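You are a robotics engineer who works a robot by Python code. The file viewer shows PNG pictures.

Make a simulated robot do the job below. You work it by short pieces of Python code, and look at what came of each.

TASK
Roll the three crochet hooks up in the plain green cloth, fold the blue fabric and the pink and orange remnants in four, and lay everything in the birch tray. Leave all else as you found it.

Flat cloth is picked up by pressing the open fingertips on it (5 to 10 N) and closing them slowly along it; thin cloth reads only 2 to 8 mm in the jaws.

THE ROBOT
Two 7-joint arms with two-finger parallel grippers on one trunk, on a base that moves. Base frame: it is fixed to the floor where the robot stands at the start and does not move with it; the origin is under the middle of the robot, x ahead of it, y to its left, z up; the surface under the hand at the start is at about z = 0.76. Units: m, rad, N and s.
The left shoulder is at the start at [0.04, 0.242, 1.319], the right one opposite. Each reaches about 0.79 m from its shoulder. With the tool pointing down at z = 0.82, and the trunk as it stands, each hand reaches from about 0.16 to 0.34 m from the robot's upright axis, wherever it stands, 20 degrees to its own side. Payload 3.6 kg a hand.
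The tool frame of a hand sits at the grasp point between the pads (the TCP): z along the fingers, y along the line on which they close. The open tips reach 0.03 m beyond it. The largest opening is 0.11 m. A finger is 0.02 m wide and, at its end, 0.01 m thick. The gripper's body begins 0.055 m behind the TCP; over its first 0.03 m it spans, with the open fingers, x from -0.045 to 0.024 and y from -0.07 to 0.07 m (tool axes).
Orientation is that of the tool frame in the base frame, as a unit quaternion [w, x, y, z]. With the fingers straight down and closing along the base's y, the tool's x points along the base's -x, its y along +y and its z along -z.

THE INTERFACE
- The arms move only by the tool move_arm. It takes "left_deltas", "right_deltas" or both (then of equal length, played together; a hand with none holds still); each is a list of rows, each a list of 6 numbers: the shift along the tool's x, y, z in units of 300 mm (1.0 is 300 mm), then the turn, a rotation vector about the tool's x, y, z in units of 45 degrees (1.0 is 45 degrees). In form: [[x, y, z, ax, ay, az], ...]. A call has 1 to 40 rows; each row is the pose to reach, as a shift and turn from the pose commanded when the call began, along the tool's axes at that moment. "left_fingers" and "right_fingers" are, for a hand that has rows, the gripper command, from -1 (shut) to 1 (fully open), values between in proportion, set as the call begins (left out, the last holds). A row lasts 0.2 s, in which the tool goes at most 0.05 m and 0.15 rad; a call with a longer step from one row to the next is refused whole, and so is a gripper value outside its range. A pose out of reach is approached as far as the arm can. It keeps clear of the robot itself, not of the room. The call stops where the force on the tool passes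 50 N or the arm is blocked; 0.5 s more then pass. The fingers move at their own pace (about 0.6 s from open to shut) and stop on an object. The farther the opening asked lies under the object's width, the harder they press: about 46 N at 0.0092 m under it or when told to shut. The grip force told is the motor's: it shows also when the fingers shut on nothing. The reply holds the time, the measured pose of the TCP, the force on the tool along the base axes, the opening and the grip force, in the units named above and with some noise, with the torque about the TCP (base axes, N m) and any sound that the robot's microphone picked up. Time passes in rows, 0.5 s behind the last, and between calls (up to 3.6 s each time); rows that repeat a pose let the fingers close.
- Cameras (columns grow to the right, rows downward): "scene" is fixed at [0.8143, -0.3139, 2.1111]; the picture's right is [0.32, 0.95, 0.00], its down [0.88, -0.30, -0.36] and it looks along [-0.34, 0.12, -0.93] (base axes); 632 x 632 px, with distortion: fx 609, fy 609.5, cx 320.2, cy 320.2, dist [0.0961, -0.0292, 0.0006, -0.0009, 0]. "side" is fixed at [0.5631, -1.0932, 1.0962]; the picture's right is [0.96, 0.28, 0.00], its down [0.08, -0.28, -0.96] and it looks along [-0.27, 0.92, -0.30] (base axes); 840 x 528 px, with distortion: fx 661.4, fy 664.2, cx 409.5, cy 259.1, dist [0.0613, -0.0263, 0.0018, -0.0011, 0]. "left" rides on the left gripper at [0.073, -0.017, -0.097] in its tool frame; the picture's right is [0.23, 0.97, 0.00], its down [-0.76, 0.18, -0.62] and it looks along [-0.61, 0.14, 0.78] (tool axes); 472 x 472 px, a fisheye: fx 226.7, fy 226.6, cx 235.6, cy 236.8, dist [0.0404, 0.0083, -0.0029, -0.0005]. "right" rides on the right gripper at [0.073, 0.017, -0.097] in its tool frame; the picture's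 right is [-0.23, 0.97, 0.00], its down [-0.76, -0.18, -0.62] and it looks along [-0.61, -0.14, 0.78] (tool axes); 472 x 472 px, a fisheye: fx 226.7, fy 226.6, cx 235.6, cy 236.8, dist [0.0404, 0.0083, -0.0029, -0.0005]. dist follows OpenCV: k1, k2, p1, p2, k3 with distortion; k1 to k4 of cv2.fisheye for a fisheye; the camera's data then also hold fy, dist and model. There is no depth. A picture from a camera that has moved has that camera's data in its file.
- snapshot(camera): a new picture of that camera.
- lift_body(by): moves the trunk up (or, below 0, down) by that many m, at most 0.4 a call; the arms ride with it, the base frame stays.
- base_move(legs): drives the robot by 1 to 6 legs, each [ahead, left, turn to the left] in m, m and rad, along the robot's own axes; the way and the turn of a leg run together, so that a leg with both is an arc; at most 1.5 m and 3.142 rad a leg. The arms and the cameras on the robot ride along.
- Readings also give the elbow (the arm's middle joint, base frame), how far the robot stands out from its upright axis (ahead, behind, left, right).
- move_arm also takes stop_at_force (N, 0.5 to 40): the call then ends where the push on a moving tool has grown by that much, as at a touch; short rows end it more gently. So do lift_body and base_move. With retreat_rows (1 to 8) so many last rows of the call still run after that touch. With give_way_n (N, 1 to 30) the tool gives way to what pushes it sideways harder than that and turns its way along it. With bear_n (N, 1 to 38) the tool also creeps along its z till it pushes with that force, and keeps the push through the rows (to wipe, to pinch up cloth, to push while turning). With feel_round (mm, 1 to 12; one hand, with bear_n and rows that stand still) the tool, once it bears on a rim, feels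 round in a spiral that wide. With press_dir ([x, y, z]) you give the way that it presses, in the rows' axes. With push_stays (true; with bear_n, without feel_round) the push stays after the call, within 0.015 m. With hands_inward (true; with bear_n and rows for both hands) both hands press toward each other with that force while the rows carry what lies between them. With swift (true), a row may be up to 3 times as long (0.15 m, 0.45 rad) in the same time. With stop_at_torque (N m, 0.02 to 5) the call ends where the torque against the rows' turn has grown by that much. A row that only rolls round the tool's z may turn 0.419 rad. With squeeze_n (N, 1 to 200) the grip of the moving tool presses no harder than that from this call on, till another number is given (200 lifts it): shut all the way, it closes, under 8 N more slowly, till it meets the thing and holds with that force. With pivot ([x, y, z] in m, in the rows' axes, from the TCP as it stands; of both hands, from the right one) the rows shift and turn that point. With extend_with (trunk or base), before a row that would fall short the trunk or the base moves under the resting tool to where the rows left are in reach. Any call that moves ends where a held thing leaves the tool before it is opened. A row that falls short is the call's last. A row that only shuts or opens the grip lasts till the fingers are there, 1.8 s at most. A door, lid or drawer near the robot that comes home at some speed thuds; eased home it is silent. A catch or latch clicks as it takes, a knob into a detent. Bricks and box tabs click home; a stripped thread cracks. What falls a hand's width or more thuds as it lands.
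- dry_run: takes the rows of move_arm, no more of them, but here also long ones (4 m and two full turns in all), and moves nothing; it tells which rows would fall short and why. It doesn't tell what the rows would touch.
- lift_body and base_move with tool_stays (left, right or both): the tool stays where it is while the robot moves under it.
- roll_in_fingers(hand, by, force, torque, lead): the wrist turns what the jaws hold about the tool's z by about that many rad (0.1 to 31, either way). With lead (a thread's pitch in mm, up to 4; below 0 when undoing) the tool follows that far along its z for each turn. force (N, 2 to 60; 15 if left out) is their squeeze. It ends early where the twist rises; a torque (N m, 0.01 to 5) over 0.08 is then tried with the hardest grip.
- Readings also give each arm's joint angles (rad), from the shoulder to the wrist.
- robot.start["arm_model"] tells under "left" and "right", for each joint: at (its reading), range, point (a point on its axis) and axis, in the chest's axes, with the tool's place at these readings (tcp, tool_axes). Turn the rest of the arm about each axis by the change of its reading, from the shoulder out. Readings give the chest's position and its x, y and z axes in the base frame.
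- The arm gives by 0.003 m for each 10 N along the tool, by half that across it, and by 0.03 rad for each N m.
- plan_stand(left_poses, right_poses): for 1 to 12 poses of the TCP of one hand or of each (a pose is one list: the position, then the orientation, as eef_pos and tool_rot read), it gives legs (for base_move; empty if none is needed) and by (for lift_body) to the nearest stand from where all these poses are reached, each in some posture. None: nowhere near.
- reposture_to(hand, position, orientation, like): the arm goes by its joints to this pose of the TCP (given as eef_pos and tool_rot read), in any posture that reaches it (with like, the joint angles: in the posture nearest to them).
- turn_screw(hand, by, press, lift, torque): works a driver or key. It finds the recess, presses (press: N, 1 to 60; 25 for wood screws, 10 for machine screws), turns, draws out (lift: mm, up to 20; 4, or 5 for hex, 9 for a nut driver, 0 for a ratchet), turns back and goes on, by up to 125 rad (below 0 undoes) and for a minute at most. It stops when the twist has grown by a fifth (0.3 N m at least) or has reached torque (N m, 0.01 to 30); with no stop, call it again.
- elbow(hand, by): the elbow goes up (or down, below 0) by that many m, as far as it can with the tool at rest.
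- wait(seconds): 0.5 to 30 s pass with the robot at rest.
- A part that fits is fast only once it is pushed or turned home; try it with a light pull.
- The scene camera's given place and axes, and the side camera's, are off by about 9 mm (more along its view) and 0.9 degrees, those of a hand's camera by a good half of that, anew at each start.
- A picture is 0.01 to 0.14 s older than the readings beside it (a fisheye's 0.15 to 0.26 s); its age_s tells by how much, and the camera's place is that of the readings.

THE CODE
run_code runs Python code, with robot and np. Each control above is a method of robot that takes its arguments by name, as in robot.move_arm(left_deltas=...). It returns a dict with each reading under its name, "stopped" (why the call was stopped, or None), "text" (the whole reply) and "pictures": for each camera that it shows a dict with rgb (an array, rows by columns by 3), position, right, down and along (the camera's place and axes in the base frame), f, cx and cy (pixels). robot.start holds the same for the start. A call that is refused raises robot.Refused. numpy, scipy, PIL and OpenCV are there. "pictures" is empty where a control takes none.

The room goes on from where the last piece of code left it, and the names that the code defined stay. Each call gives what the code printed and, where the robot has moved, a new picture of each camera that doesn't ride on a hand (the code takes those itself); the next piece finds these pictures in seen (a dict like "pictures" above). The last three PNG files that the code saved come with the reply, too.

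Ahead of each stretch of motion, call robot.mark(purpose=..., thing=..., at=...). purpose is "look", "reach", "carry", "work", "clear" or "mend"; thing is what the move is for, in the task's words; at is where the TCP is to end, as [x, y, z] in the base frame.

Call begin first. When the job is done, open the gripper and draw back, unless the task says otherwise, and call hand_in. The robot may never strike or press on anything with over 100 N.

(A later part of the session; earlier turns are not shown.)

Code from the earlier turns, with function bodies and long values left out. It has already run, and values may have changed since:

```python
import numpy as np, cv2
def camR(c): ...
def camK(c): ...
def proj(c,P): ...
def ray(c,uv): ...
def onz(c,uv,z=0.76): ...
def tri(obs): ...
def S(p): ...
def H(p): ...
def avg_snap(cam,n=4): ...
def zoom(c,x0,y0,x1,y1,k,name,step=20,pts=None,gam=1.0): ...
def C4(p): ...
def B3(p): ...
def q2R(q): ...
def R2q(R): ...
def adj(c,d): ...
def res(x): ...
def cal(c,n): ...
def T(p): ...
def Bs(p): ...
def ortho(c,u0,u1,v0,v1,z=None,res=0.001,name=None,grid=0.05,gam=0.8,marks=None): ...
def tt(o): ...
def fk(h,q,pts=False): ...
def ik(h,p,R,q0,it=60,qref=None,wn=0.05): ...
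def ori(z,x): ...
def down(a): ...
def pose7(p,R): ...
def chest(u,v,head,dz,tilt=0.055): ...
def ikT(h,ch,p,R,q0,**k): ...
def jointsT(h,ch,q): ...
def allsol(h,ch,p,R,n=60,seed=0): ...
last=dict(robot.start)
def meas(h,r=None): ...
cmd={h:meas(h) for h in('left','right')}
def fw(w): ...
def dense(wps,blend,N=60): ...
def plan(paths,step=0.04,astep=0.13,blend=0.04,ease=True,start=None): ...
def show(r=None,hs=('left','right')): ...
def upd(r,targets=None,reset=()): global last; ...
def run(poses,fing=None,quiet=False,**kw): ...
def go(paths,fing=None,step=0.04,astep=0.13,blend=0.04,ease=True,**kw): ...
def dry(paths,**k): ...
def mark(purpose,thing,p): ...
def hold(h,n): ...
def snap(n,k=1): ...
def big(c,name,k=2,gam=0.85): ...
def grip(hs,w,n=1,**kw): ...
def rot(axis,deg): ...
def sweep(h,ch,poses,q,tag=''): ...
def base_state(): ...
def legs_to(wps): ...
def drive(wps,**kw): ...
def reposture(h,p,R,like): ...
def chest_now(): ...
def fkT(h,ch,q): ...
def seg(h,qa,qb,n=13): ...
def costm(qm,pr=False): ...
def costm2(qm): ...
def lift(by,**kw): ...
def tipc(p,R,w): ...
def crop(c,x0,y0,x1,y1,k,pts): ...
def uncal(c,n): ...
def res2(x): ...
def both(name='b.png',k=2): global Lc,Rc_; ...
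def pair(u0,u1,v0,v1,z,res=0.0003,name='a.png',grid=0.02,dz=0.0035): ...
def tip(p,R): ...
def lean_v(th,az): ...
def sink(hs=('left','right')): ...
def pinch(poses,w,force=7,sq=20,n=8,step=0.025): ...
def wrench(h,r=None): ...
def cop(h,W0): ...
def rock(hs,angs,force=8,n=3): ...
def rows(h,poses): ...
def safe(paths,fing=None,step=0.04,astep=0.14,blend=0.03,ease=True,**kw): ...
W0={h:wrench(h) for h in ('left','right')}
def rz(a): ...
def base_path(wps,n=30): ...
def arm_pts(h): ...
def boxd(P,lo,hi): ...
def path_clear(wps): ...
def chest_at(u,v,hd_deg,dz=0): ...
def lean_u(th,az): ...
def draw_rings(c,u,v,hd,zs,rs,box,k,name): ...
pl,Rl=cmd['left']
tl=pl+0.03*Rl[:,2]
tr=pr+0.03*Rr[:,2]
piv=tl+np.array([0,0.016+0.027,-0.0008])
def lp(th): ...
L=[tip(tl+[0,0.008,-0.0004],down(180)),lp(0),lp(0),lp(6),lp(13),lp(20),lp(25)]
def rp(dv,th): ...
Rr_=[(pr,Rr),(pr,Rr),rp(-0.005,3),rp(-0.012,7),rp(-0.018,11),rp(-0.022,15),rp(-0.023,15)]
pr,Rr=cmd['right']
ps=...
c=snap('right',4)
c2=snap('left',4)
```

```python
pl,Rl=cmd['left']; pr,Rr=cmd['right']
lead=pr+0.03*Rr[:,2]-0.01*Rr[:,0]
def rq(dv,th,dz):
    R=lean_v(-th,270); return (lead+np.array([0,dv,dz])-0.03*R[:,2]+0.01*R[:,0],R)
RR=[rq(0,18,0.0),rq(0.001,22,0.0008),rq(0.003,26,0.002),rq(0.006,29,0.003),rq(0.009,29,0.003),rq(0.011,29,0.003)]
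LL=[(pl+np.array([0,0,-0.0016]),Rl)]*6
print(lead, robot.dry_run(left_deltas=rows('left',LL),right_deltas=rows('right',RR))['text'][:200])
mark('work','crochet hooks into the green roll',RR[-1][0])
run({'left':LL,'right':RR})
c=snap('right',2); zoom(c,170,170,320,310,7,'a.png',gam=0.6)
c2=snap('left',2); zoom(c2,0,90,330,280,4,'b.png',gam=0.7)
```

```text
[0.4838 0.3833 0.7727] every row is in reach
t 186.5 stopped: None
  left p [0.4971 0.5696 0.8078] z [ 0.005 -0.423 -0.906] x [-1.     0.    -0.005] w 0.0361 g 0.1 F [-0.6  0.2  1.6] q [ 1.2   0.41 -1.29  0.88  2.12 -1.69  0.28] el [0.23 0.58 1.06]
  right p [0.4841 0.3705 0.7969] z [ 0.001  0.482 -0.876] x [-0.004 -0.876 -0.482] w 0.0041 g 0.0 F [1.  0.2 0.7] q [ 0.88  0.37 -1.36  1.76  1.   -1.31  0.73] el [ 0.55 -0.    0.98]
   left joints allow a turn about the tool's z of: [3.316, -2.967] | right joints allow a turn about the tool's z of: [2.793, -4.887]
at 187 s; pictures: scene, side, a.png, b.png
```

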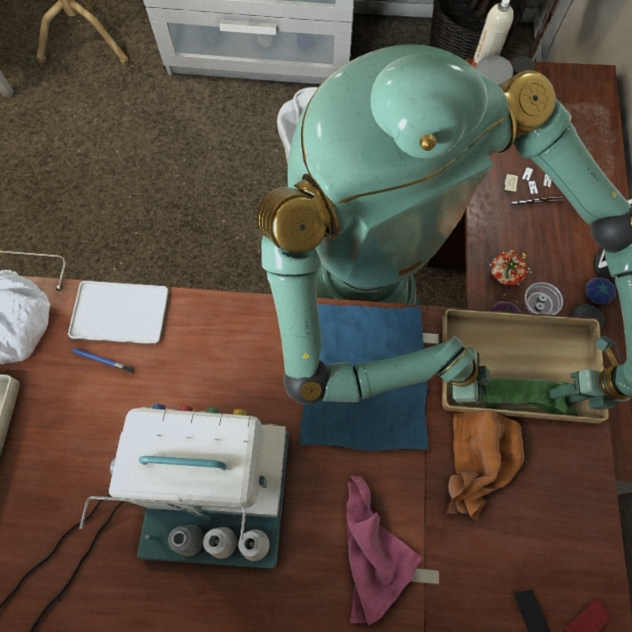

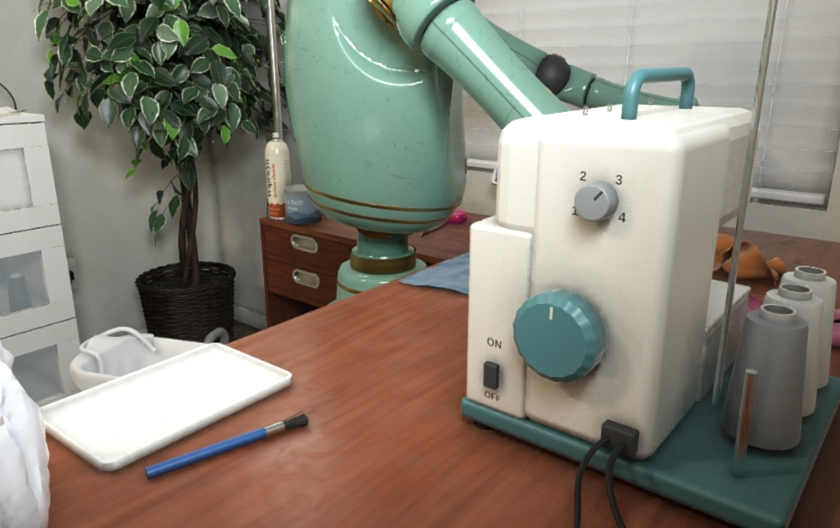

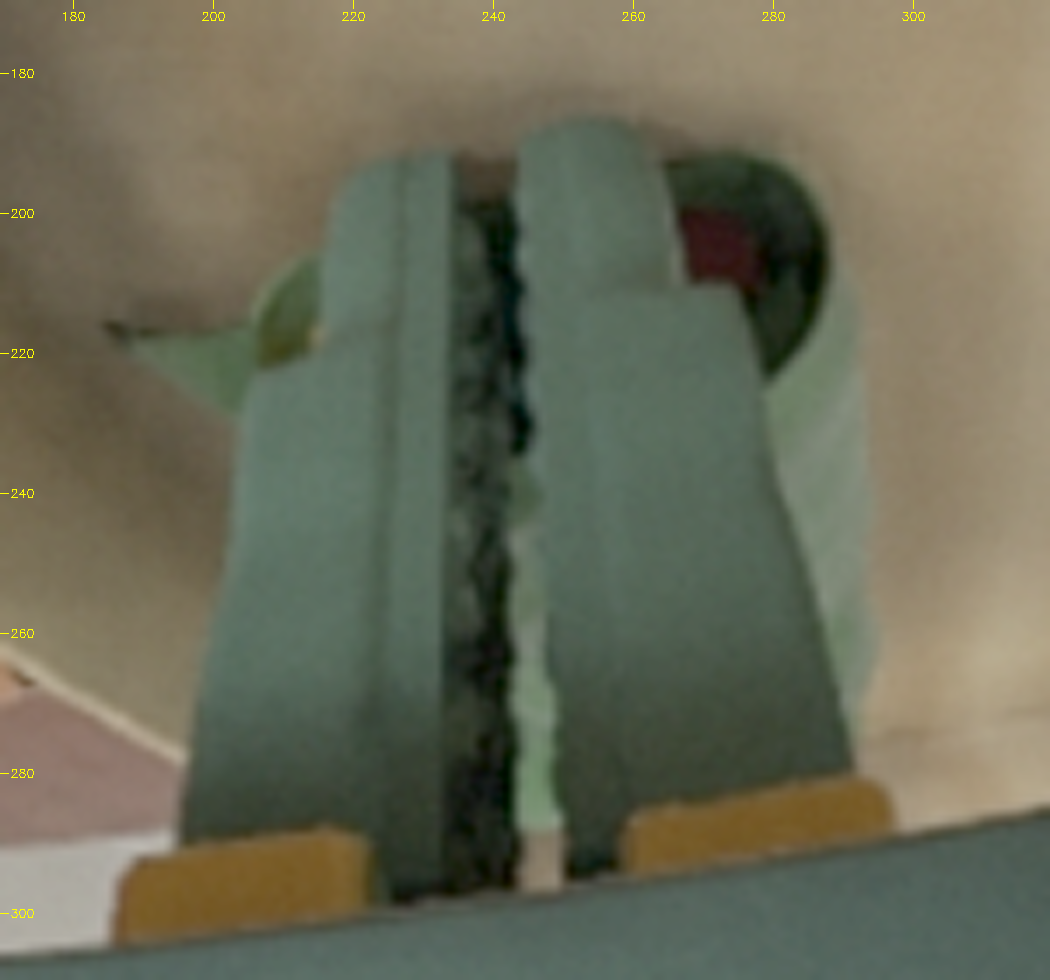

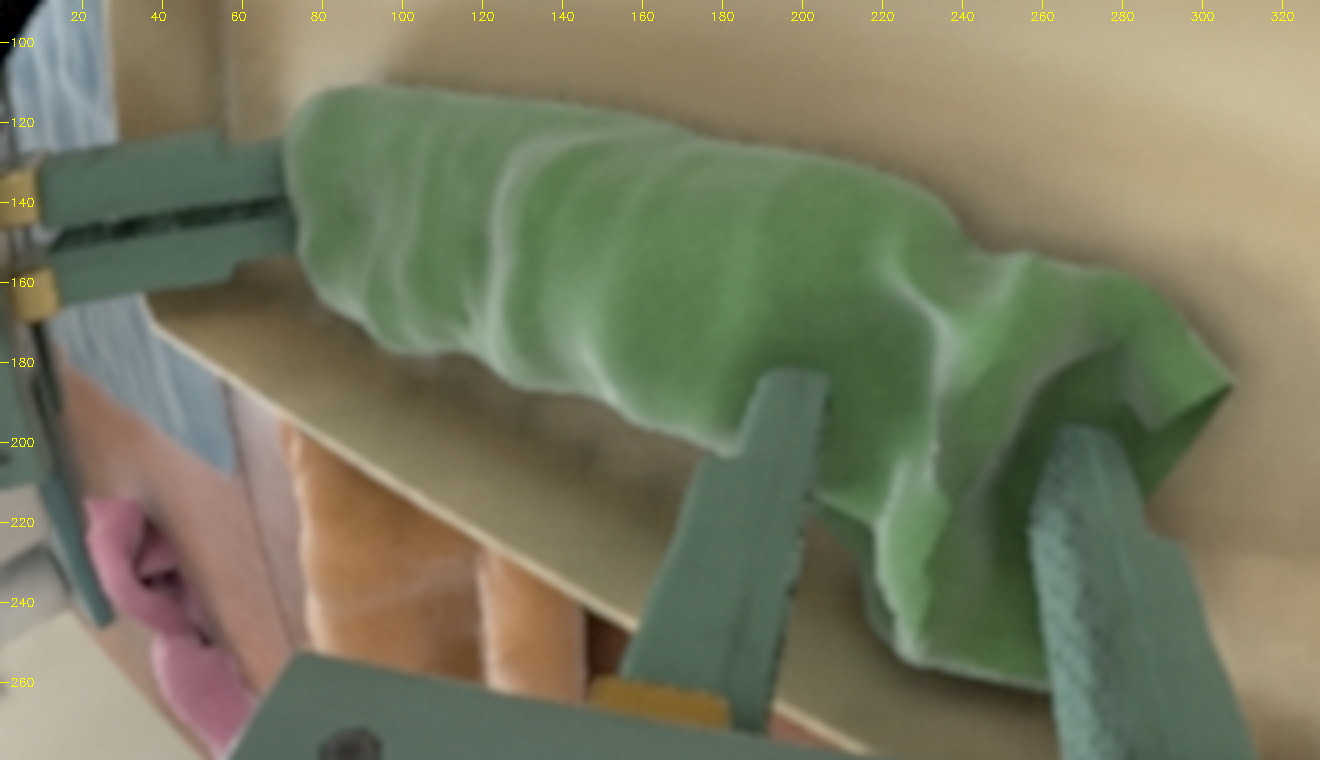

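```python
def equiv(B,pose):
    u0,v0,h0=base_state(); Z=rz(h0-np.radians(B[2])); p,R=pose
    return (Z@(np.array(p,float)-[B[0],B[1],0])+[u0,v0,0],Z@R)
def dryB(B,paths,step=0.12,astep=0.5):
    P={h:[equiv(B,x) for x in v] for h,v in paths.items()}
    ps=plan(P,step,astep,0.0,False)
    print(len(list(ps.values())[0]),robot.dry_run(**{h+'_deltas':rows(h,v) for h,v in ps.items()})['text'][:700])
    return ps
B=(0.075,0.115,-10)
up={'left':tip((0.49,0.56,0.87),down(180)),'right':tip((0.48,0.35,0.87),down(270))}
def inv_equiv(B,pose):
    u0,v0,h0=base_state(); Z=rz(np.radians(B[2])-h0); p,R=pose
    return (Z@(np.array(p,float)-[u0,v0,0])+[B[0],B[1],0],Z@R)
L=[inv_equiv(B,up['left'])]+[(p,down(90)) for p in [(0.465,0.22,0.90),(0.465,0.22,0.795),(0.58,0.22,0.985),(0.41,0.22,0.80),(0.41,0.22,0.86)]]
R_=[inv_equiv(B,up['right'])]+[(p,down(270)) for p in [(0.47,0.01,0.90),(0.47,0.01,0.795),(0.58,0.01,0.985),(0.41,0.01,0.80),(0.41,0.01,0.86)]]
L2=[(p,down(0)) for p in [(0.55,0.115,0.86),(0.55,0.115,0.795),(0.55,0.04,0.96),(0.55,0.21,0.80)]]
R2=[(p,down(180)) for p in [(0.43,0.115,0.86),(0.43,0.115,0.795),(0.43,0.04,0.96),(0.43,0.21,0.80)]]
ps=dryB(B,{'left':L+L2,'right':R_+R2})
ch=chest_at(*B)
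q=sweep('left',ch,L+L2,np.array(last['left_joint angles']),'L'); q=sweep('right',ch,R_+R2,np.array(last['right_joint angles']),'R')
```

```text
16 every row is in reach
   L [0.636 0.19  0.9  ] [ 1.43  0.55 -1.49  1.46  1.9  -1.79  0.87] 0.0 el [0.48 0.43 1.12]
   L [0.465 0.22  0.9  ] [ 1.34  0.82 -1.54  2.21  1.81 -1.85  0.58] 0.0 el [0.44 0.51 1.11]
   L [0.465 0.22  0.795] [ 1.08  0.76 -1.56  2.01  1.48 -1.67  0.41] 0.0 el [0.41 0.5  1.05]
   L [0.58  0.22  0.985] [ 1.55  0.74 -1.43  1.83  2.13 -2.    0.33] 0.0 el [0.46 0.48 1.16]
   L [0.41 0.22 0.8 ] [ 1.05  0.79 -1.62  2.19  1.41 -1.73  0.59] 0.0 el [0.41 0.5  1.05]
   L [0.41 0.22 0.86] [ 1.18  0.81 -1.59  2.32  1.62 -1.85  0.71] 0.0 el [0.42 0.51 1.08]
   L [0.55  0.115 0.86 ] [ 1.23  0.41 -1.4   1.64  1.75 -1.9  -1.17] 0.0 el [0.46 0.39 1.06]
   L [0.55  0.115 0.795] [ 1.1   0.37 -1.4   1.51  1.56 -1.78 -1.31] 0.0 el [0.45 0.38 1.03]
   L [0.55 0.04 0.96] [ 1.44  0.2  -1.36  1.53  2.02 -2.11 -0.97] 0.0 el [0.49 0.32 1.12]
   L [0.55 0.21 0.8 ] [ 0.99  0.64 -1.26  1.71  1.56 -1.81 -1.4 ] 0.0 el [0.42 0.46 1.03]
   R [0.483 0.046 0.9  ] [ 1.27  0.21 -1.41  1.72  1.86 -2.08  1.18] 0.0 el [ 0.38 -0.22  1.07]
   R [0.47 0.01 0.9 ] [ 1.19  0.32 -1.33  1.84  1.87 -2.18  0.44] 0.0 el [ 0.35 -0.25  1.05]
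   R [0.47  0.01  0.795] [ 0.92  0.27 -1.29  1.65  1.49 -2.01  0.17] 0.0 el [ 0.31 -0.23  0.98]
   R [0.58  0.01  0.985] [ 1.39  0.13 -1.16  1.38  2.04 -2.34  0.25] 0.0 el [ 0.4  -0.2   1.11]
   R [0.41 0.01 0.8 ] [ 0.84  0.35 -1.32  1.89  1.5  -2.12  0.36] 0.0 el [ 0.29 -0.25  0.97]
   R [0.41 0.01 0.86] [ 0.97  0.36 -1.31  2.01  1.75 -2.27  0.56] 0.0 el [ 0.31 -0.26  1.  ]
   R [0.43  0.115 0.86 ] [ 1.11  0.04 -1.45  1.71  1.72 -2.14  2.15] 0.0 el [ 0.36 -0.16  1.02]
   R [0.43  0.115 0.795] [ 0.95  0.03 -1.45  1.58  1.48 -2.02  1.97] 0.0 el [ 0.33 -0.16  0.98]
   R [0.43 0.04 0.96] [ 1.32  0.25 -1.34  1.99  2.12 -2.32  2.33] 0.0 el [ 0.38 -0.24  1.08]
   R [0.43 0.21 0.8 ] [ 0.87 -0.29 -1.37  1.25  1.36 -2.05  1.93] 0.0 el [ 0.32 -0.06  0.98]
at 187 s; pictures: scene, side
```

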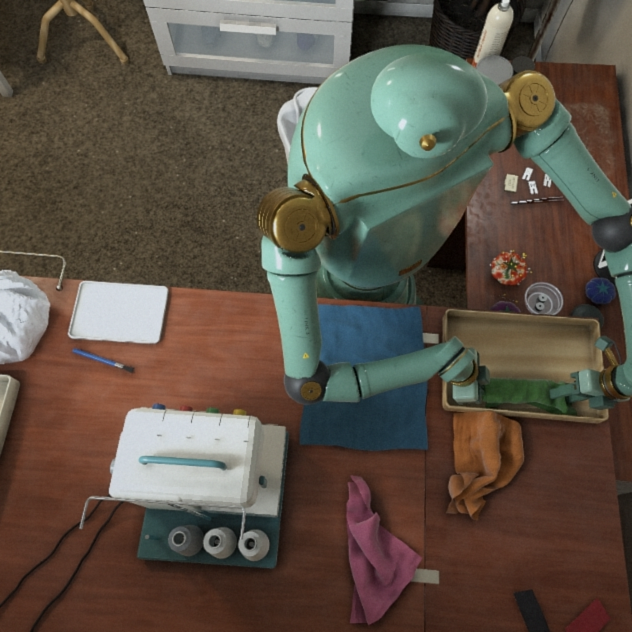

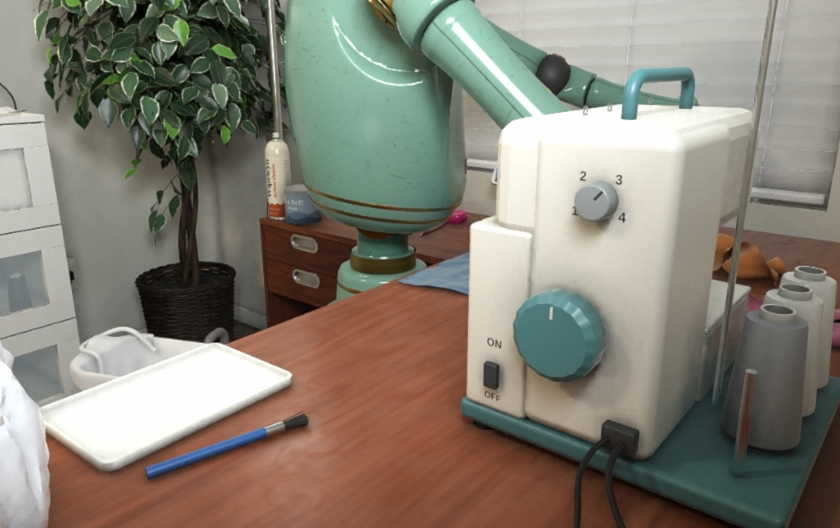

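```python
pl,Rl=cmd['left']; pr,Rr=cmd['right']
eL=equiv(B,((0.465,0.22,0.92),down(90))); eR=equiv(B,((0.47,0.015,0.92),down(270)))
print(eL[0],eR[0])
mark('clear','green roll with the crochet hooks',eR[0])
r=safe({'left':[(pl+[0,0.004,0.02],Rl),(pl+[-0.01,-0.005,0.075],lean_v(12,172)),eL],'right':[(pr+[0,-0.016,0.012],Rr),(pr+[0,-0.03,0.065],lean_v(-15,278)),eR]},{'left':0.03,'right':0.03},step=0.035,blend=0.015)
path_clear([B])
both('b.png'); pair(0.28,0.60,0.26,0.68,0.775,res=0.0006)
```

```text
[0.3461 0.4632 0.92  ] [0.492  0.3191 0.92  ]
t 188.8 stopped: None
  left p [0.3465 0.4639 0.9199] z [ 0.002  0.002 -1.   ] x [-0.694  0.72  -0.001] w 0.0292 g 0.1 F [-0.5 -0.2  0. ] q [ 1.35  0.83 -1.49  2.23  1.89 -1.92  0.62] el [0.12 0.65 1.12]
  right p [0.4916 0.3198 0.9201] z [ 0.  0. -1.] x [ 0.695 -0.719  0.   ] w 0.0301 g 0.0 F [-0.1  0.2 -0.1] q [ 1.36  0.32 -1.46  1.85  1.93 -2.03  0.43] el [0.61 0.06 1.1 ]
   left joints allow a turn about the tool's z of: [4.014, -2.443] | right joints allow a turn about the tool's z of: [2.793, -3.665]
left min clearance (np.float64(0.235), array([  0.075,   0.115, -10.   ])) end [0.466 0.22  0.92 ]
right min clearance (np.float64(0.019), array([ 0.122,  0.112, 22.227])) end [0.47  0.016 0.92 ]
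u range 0.075 0.138 v 0.11 0.117
at 189 s; pictures: scene, side, b.png, a.png
```

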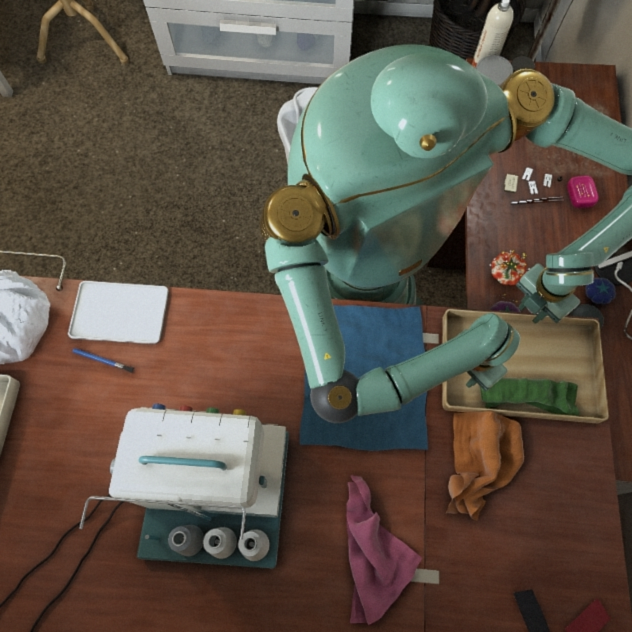

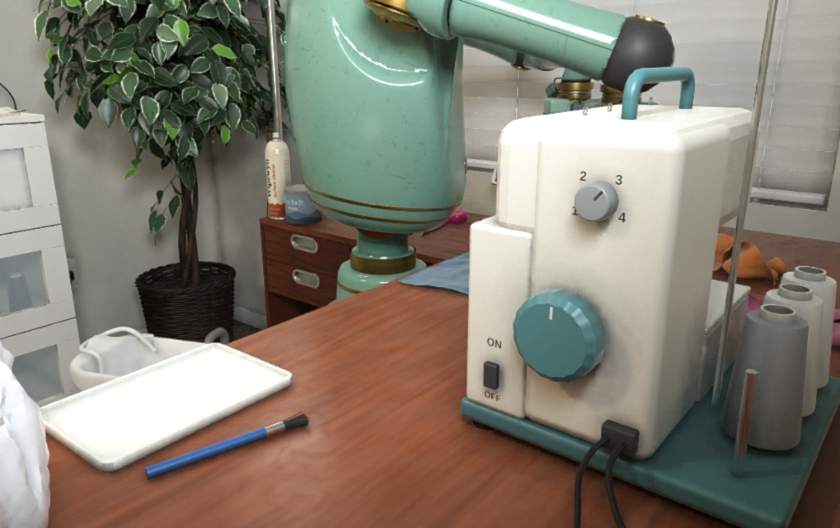

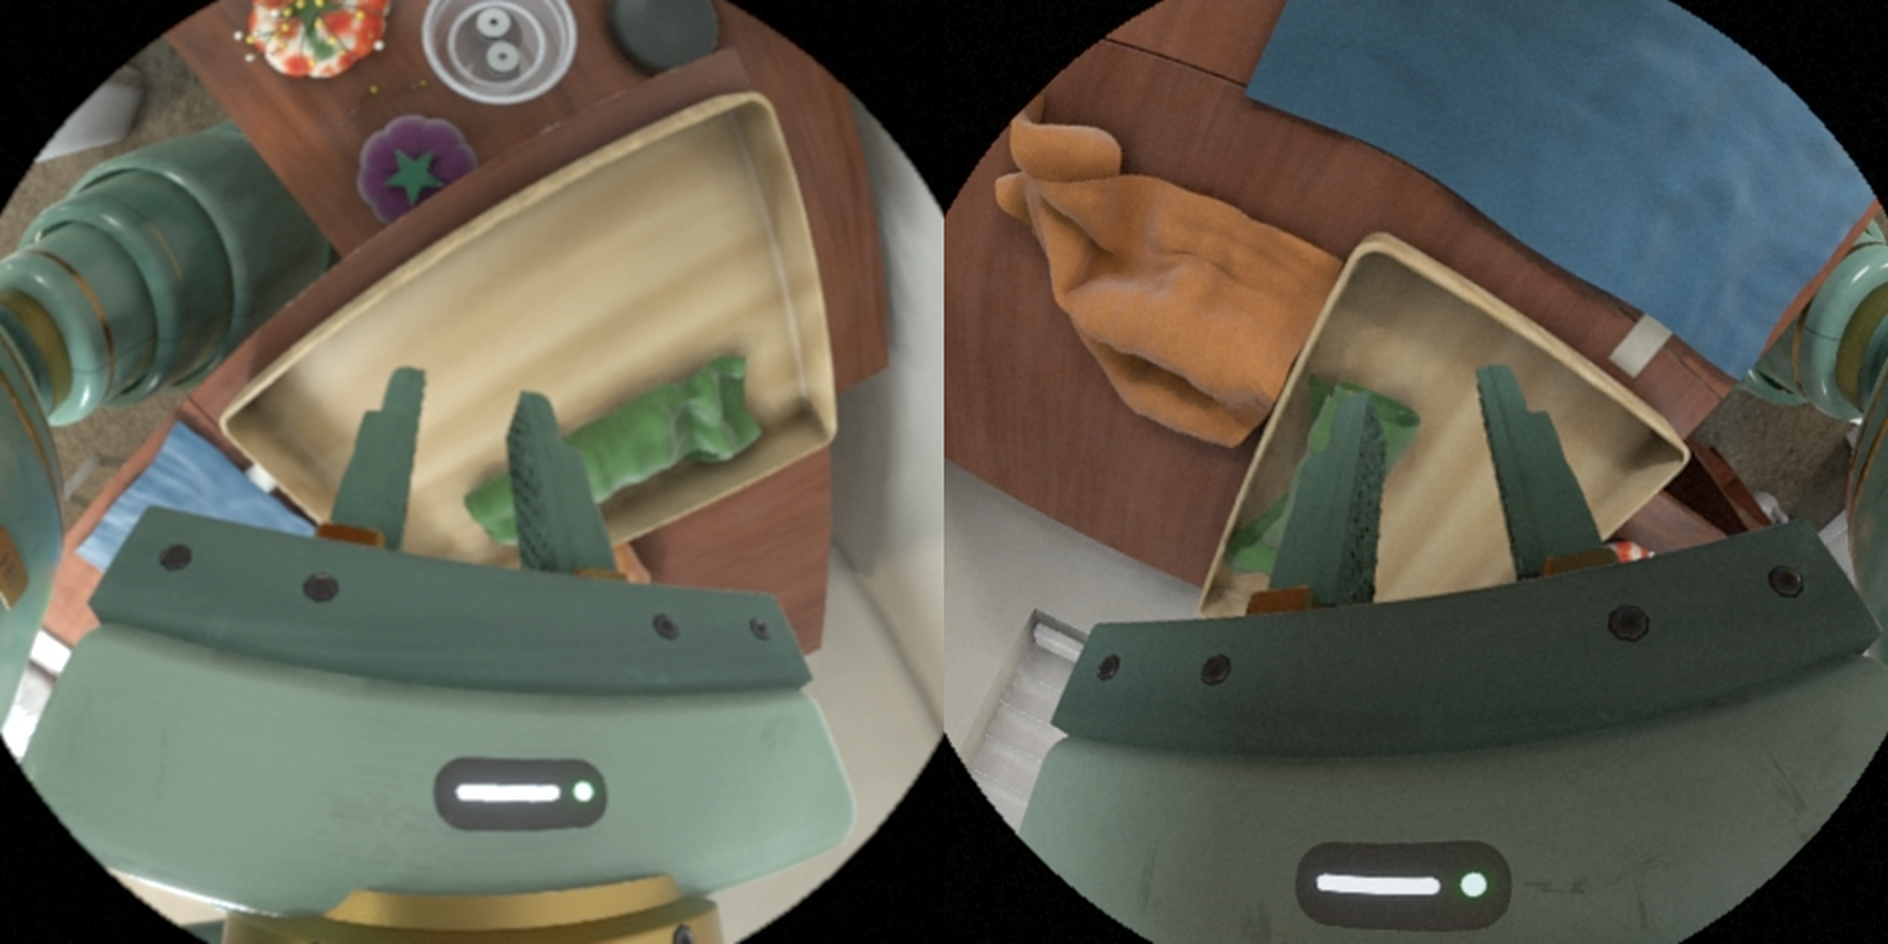

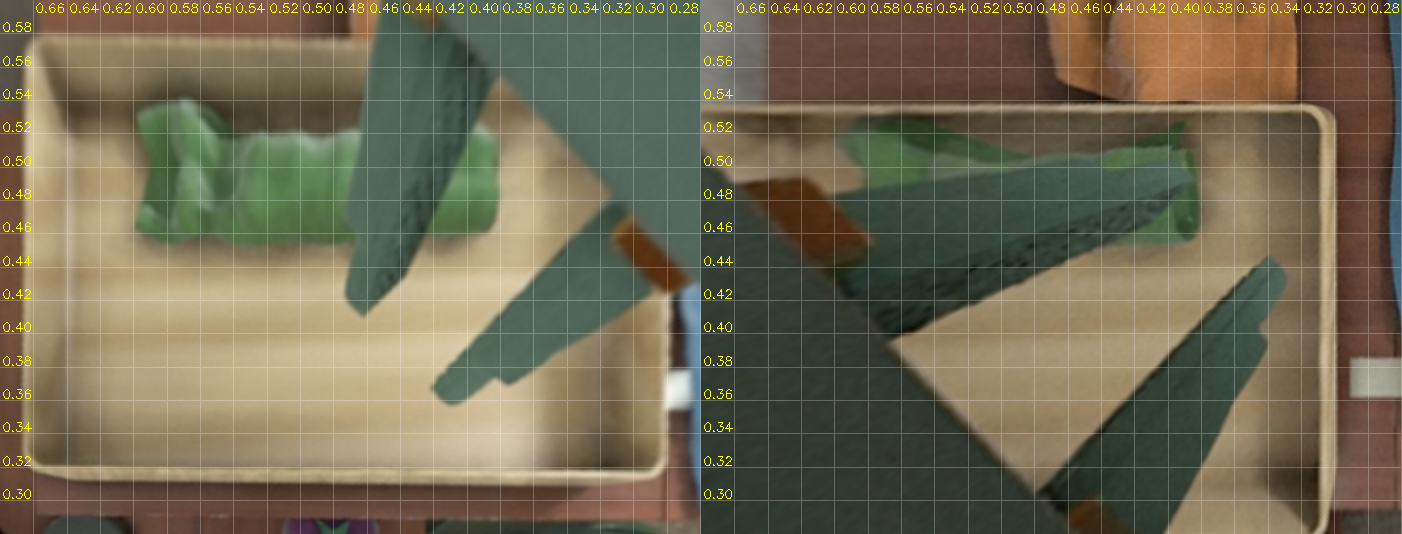

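```python
w=[(0.09,0.115,18),B]
path_clear(w)
mark('reach','blue fabric',(0.47,0.015,0.92))
drive(w)
both('b.png'); pair(0.27,0.67,-0.08,0.31,0.761,res=0.0005)
s=snap('scene'); ortho(s,0.25,1.05,-0.15,0.70,0.76,res=0.001,name='c.png'); None
```

```text
left min clearance (np.float64(0.235), array([  0.075,   0.115, -10.   ])) end [0.466 0.22  0.92 ]
right min clearance (np.float64(0.032), array([ 0.106,  0.114, 23.315])) end [0.47  0.016 0.92 ]
u range 0.075 0.138 v 0.114 0.117
legs [[-0.044  0.019 -0.278]
 [-0.015  0.001 -0.489]]
t 191.7 stopped: None
  left p [0.467  0.2176 0.9203] z [ 0.  0. -1.] x [0.004 1.    0.   ] w 0.0292 g 0.0 F [0. 0. 0.] q [ 1.35  0.83 -1.49  2.23  1.89 -1.92  0.62] el [0.44 0.51 1.12]
  right p [0.471  0.0133 0.92  ] z [-0.001  0.003 -1.   ] x [-0.004 -1.    -0.003] w 0.0301 g 0.0 F [-0.1  0.2 -0.3] q [ 1.36  0.32 -1.46  1.85  1.93 -2.03  0.44] el [ 0.37 -0.26  1.1 ]
base 0.074 0.11 -10.2
at 192 s; pictures: scene, side, b.png, a.png, c.png
```

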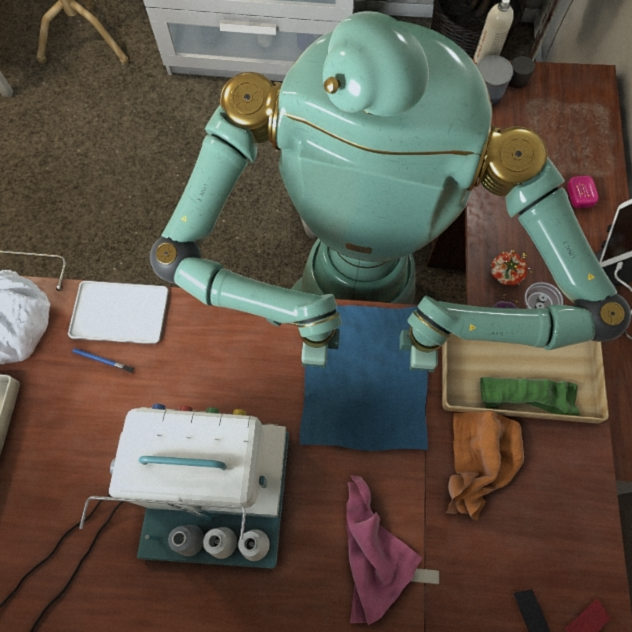

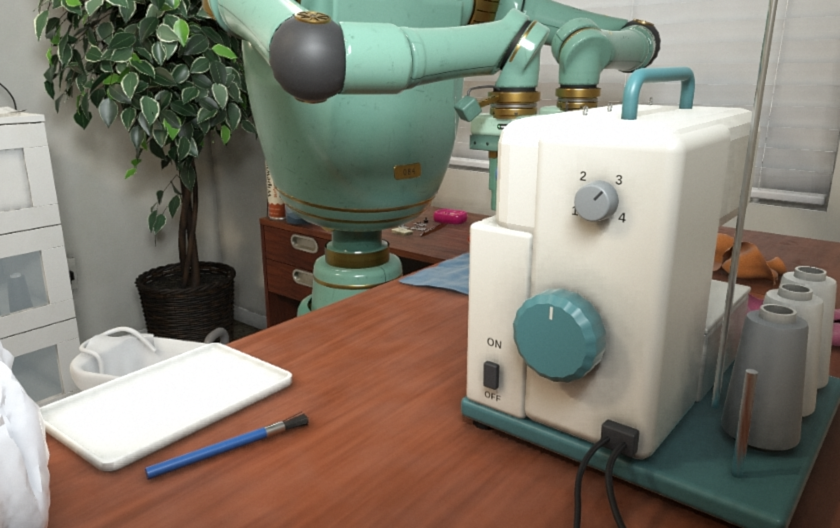

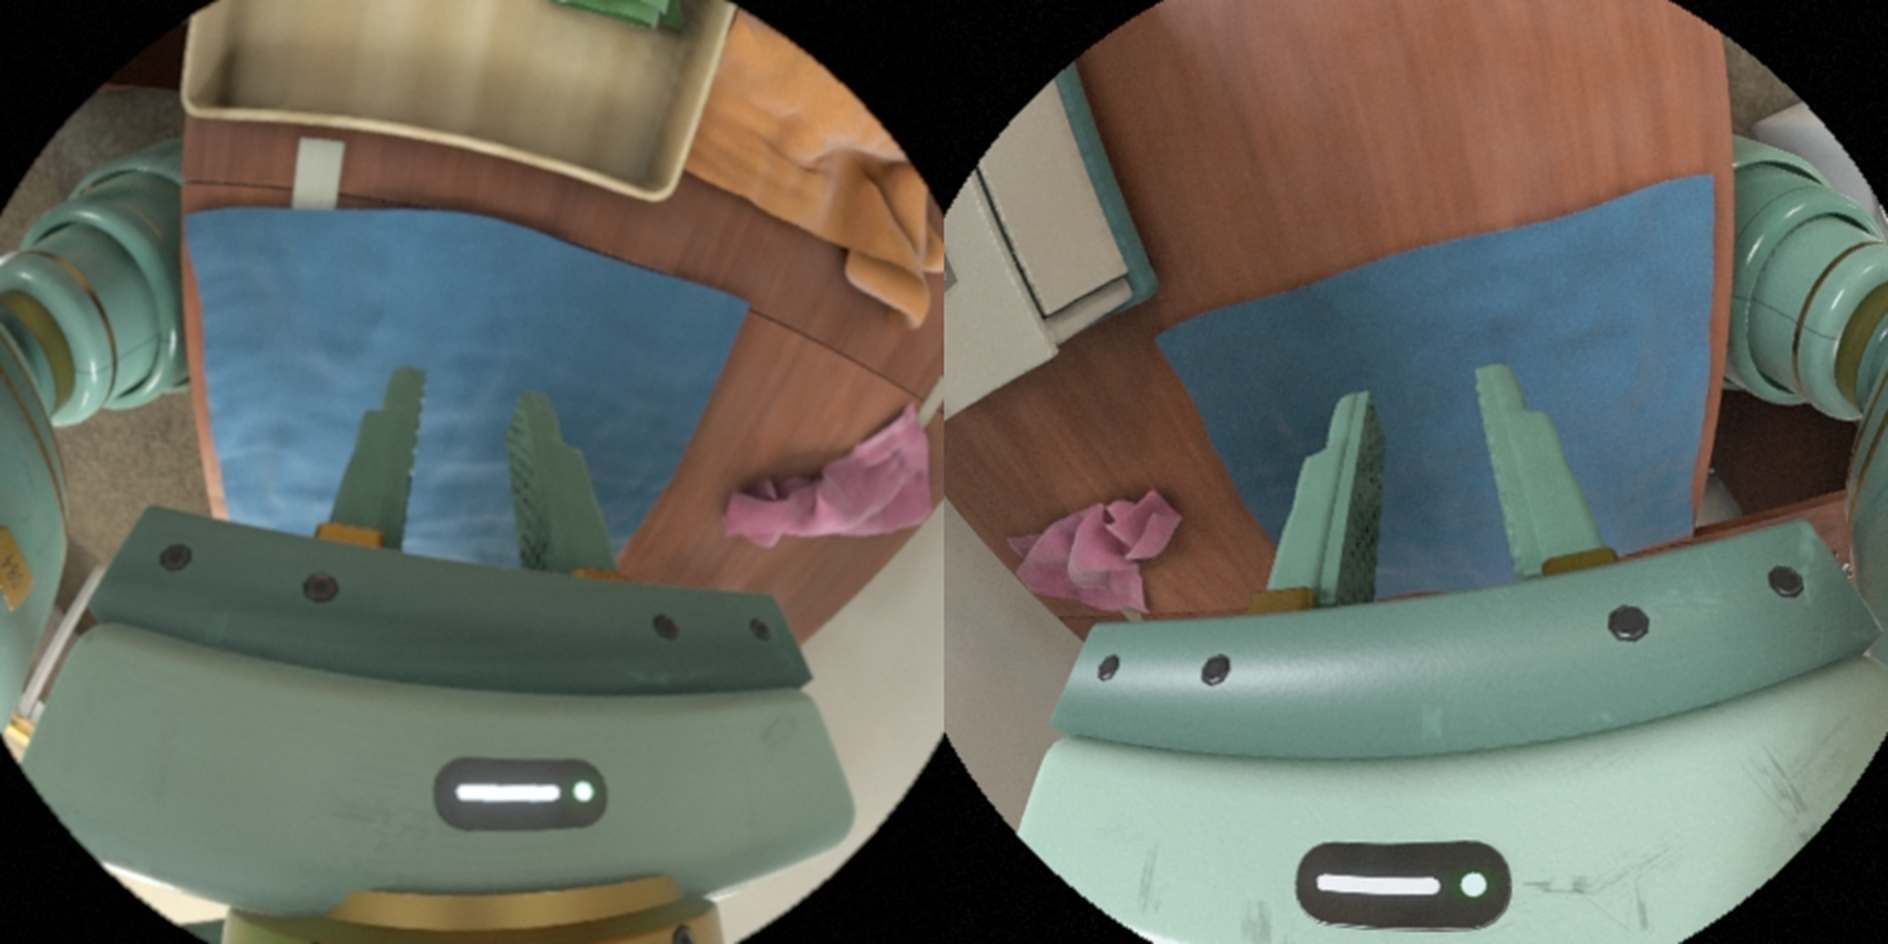

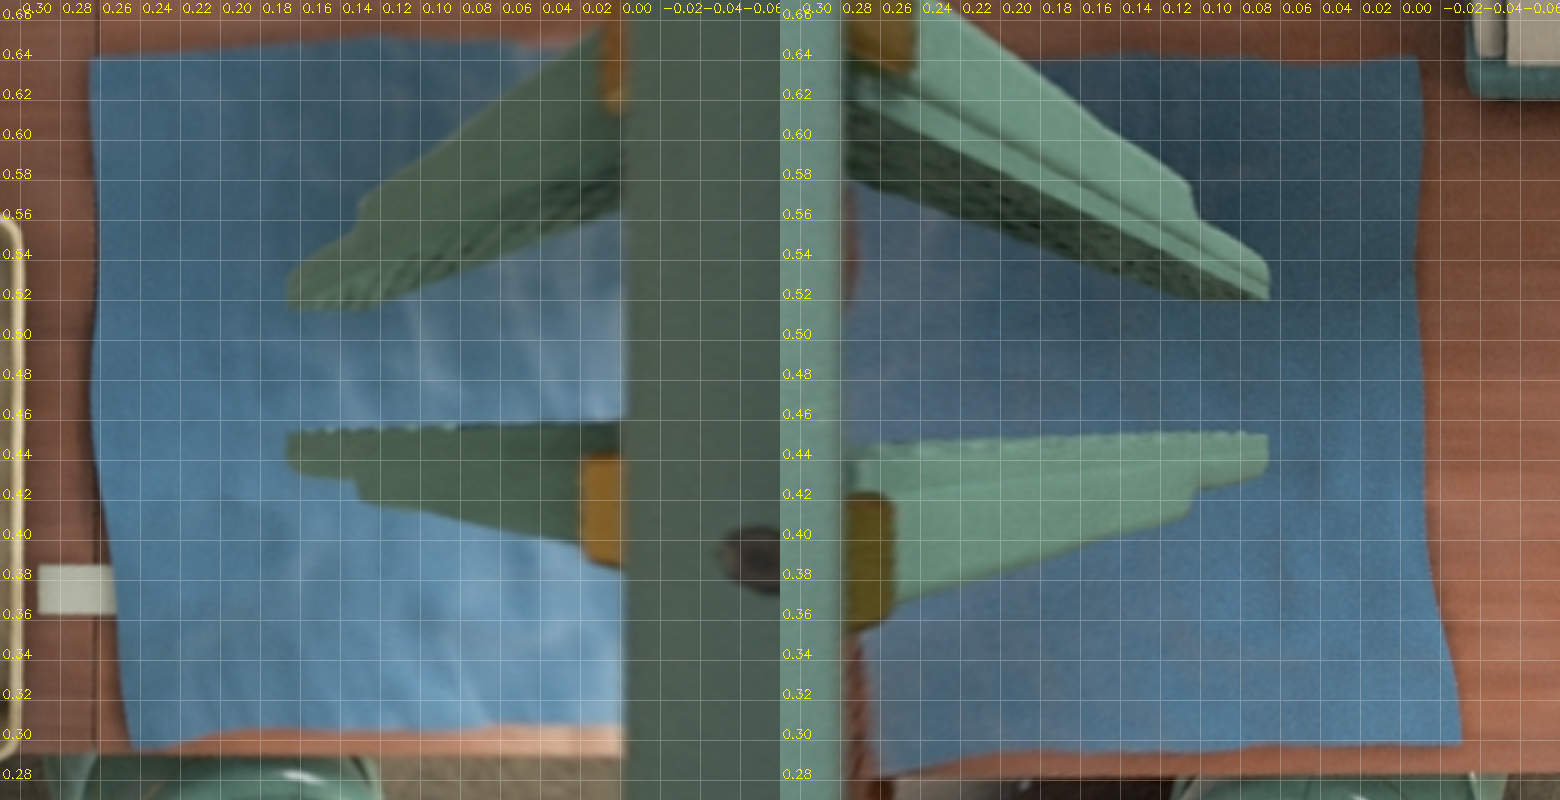

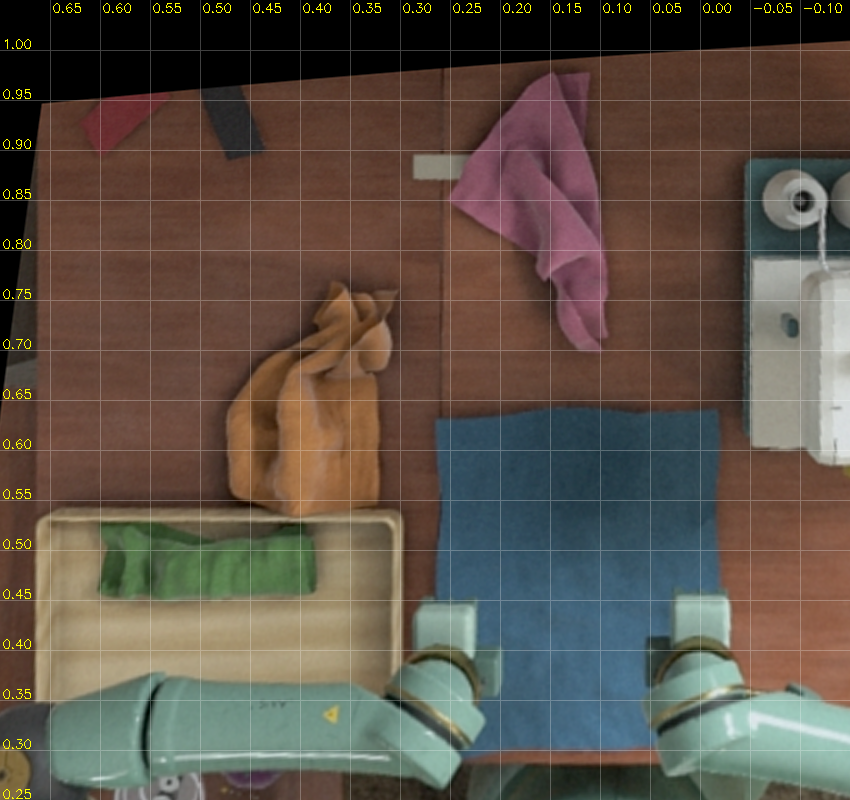

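```python
def press(poses,w=None,force=7,n=4,step=0.03,**kw):
    hs=tuple(poses)
    r=safe({h:(v if isinstance(v,list) else [v]) for h,v in poses.items()},{h:w for h in hs} if w else None,step=step,quiet=True,**kw)
    if r is None: return None
    for h in hs: W0[h]=wrench(h)
    r=run({h:hold(h,n) for h in hs},bear_n=force,push_stays=True)
    for h in hs: print(h,'W0',W0[h][0],'cop',*cop(h,W0[h]))
    return r
mark('reach','blue fabric',(0.47,0.029,0.791))
press({'left':[((0.4695,0.225,0.85),down(92.5)),((0.4695,0.225,0.7985),down(92.5))],'right':[((0.47,0.029,0.85),down(272.5)),((0.47,0.029,0.7955),down(272.5))]},n=5)
both('b.png')
```

```text
t 194.7 stopped: None
  left p [0.4696 0.225  0.7928] z [ 0.006  0.001 -1.   ] x [-0.043  0.999  0.001] w 0.0292 g 0.2 F [1.  1.7 9.5] q [ 1.05  0.78 -1.52  2.01  1.47 -1.67  0.43] el [0.41 0.5  1.05]
  right p [0.4703 0.0285 0.7901] z [-0.005 -0.004 -1.   ] x [ 0.042 -0.999  0.004] w 0.0301 g 0.2 F [-0.1 -1.2  8.9] q [ 1.09  0.24 -1.51  1.6   1.54 -1.82  0.15] el [ 0.34 -0.23  1.02]
   left joints allow a turn about the tool's z of: [3.316, -2.618] | right joints allow a turn about the tool's z of: [2.793, -3.142]
left W0 [-0.2615  0.1078  0.4   ] cop [ 0.0023 -0.0003] [ 1.5669  1.3971 -9.0908]
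right W0 [0.2001 0.2999 0.6   ] cop [-0.0093  0.0165] [ 1.5622  0.4378 -8.292 ]
at 195 s; pictures: scene, side, b.png
```

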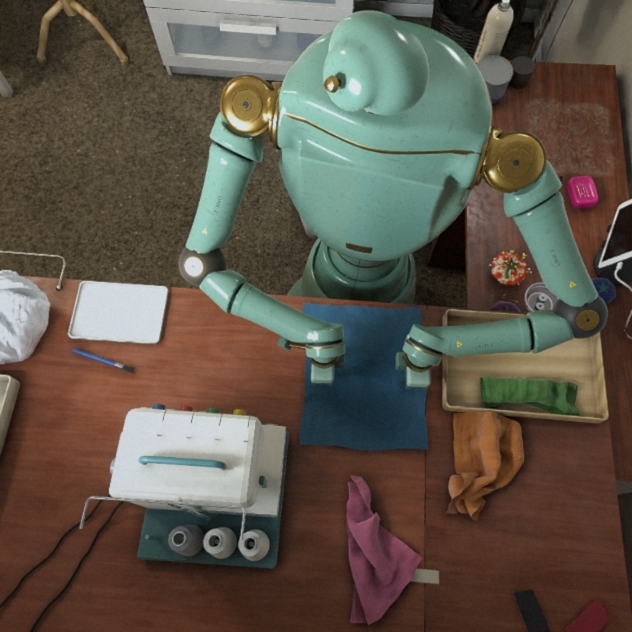

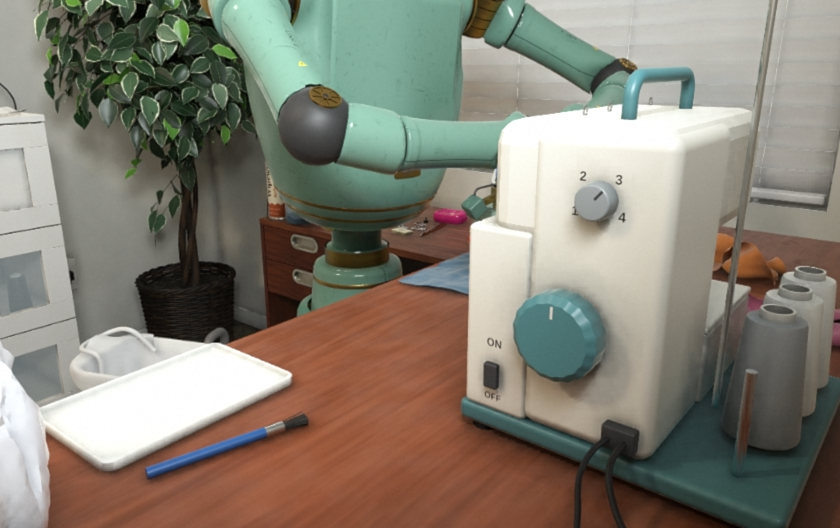

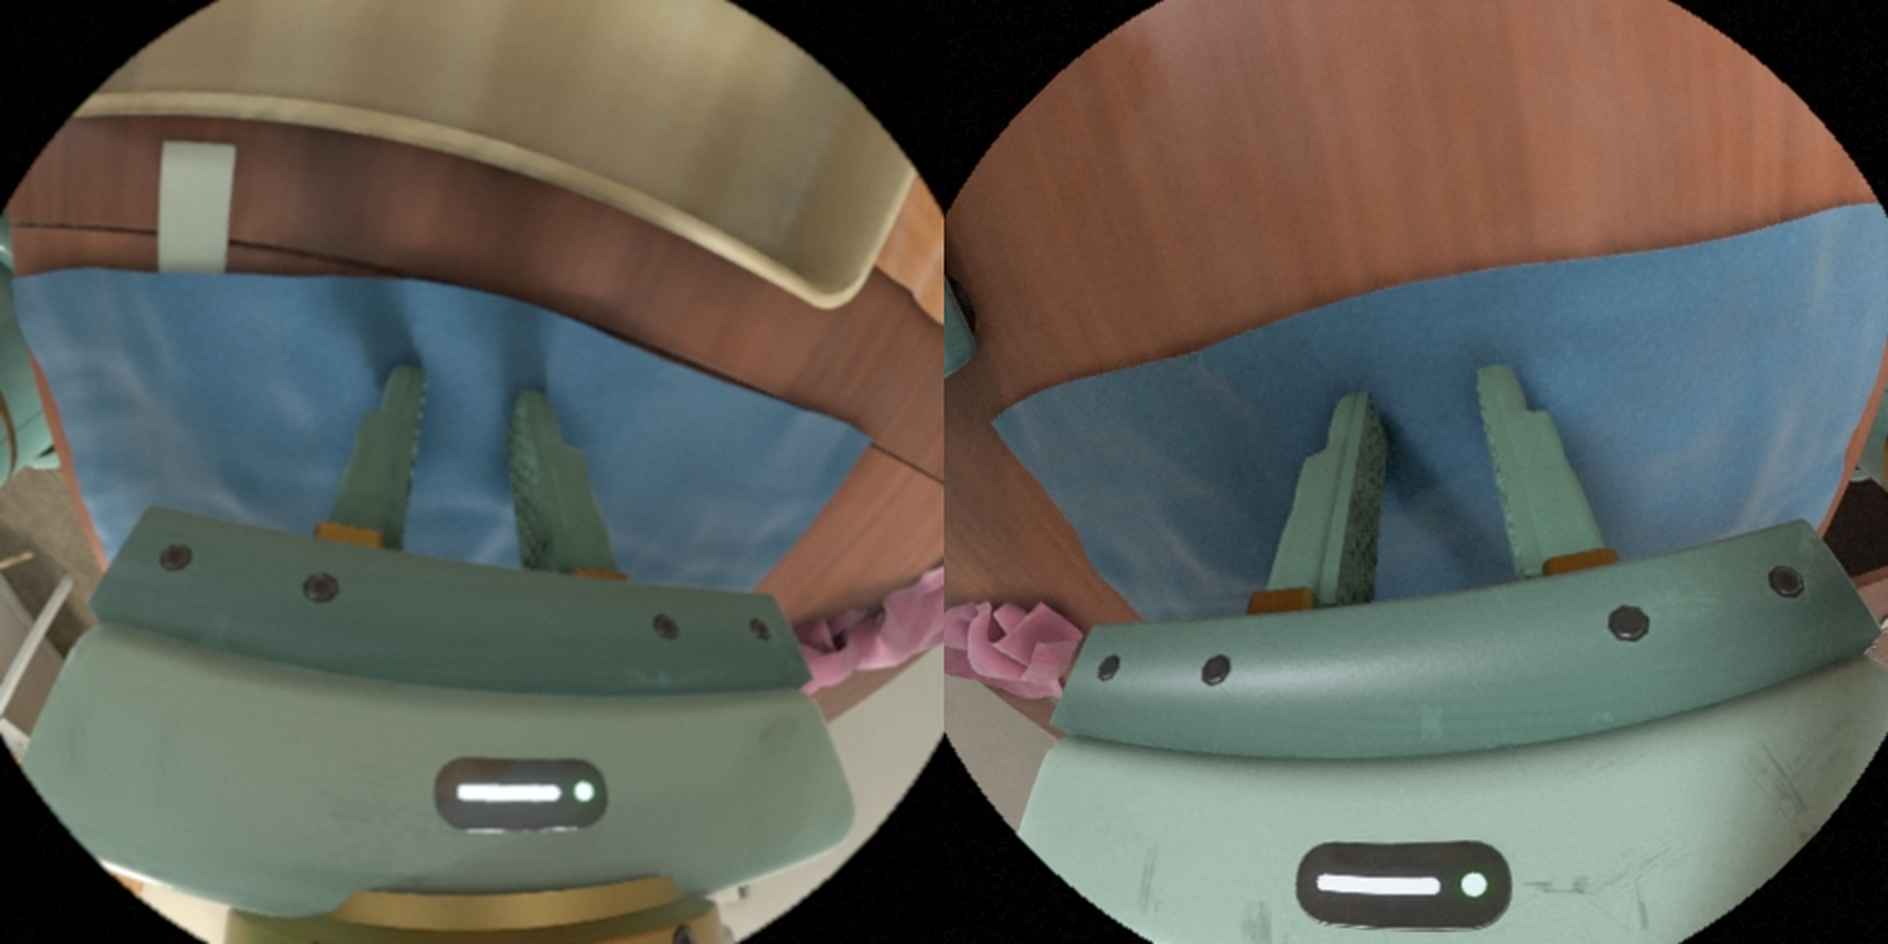

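```python
def level(hs,tol=0.009,force=7,maxn=3):
    for i in range(maxn):
        cs={h:cop(h,W0[h])[0][1] for h in hs}; print({h:round(float(c),4) for h,c in cs.items()})
        bad=[h for h in hs if abs(cs[h])>tol]
        if not bad: return True
        rock(bad,[-np.sign(cs[h])*(0.010 if abs(cs[h])>0.014 else 0.005) for h in bad],force=force,n=2)
    cs={h:cop(h,W0[h])[0][1] for h in hs}; print(cs); return all(abs(c)<=tol+0.003 for c in cs.values())
ok=level(('left','right'))
if ok:
    r=grip(('left','right'),0.0,n=9,bear_n=7,squeeze_n=20); sink()
both('b.png')
```

```text
{'left': -0.0003, 'right': 0.0165}
{'left': 0.0106, 'right': 0.0061}
{'left': -0.0028, 'right': 0.0024}
t 199.5 stopped: None
  left p [0.4695 0.2249 0.7929] z [ 0.007  0.    -1.   ] x [-0.042  0.999 -0.   ] w 0.0018 g 19.4 F [-0.3 -0.8  6.4] q [ 1.05  0.78 -1.52  2.01  1.46 -1.67  0.43] el [0.41 0.5  1.05]
  right p [0.4702 0.029  0.79  ] z [-0.007  0.004 -1.   ] x [ 0.046 -0.999 -0.005] w 0.0018 g 19.1 F [-0.1  1.4  5.6] q [ 1.08  0.24 -1.5   1.6   1.54 -1.82  0.14] el [ 0.34 -0.23  1.02]
   left joints allow a turn about the tool's z of: [3.316, -2.618] | right joints allow a turn about the tool's z of: [2.793, -3.142]
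at 200 s; pictures: scene, side, b.png
```

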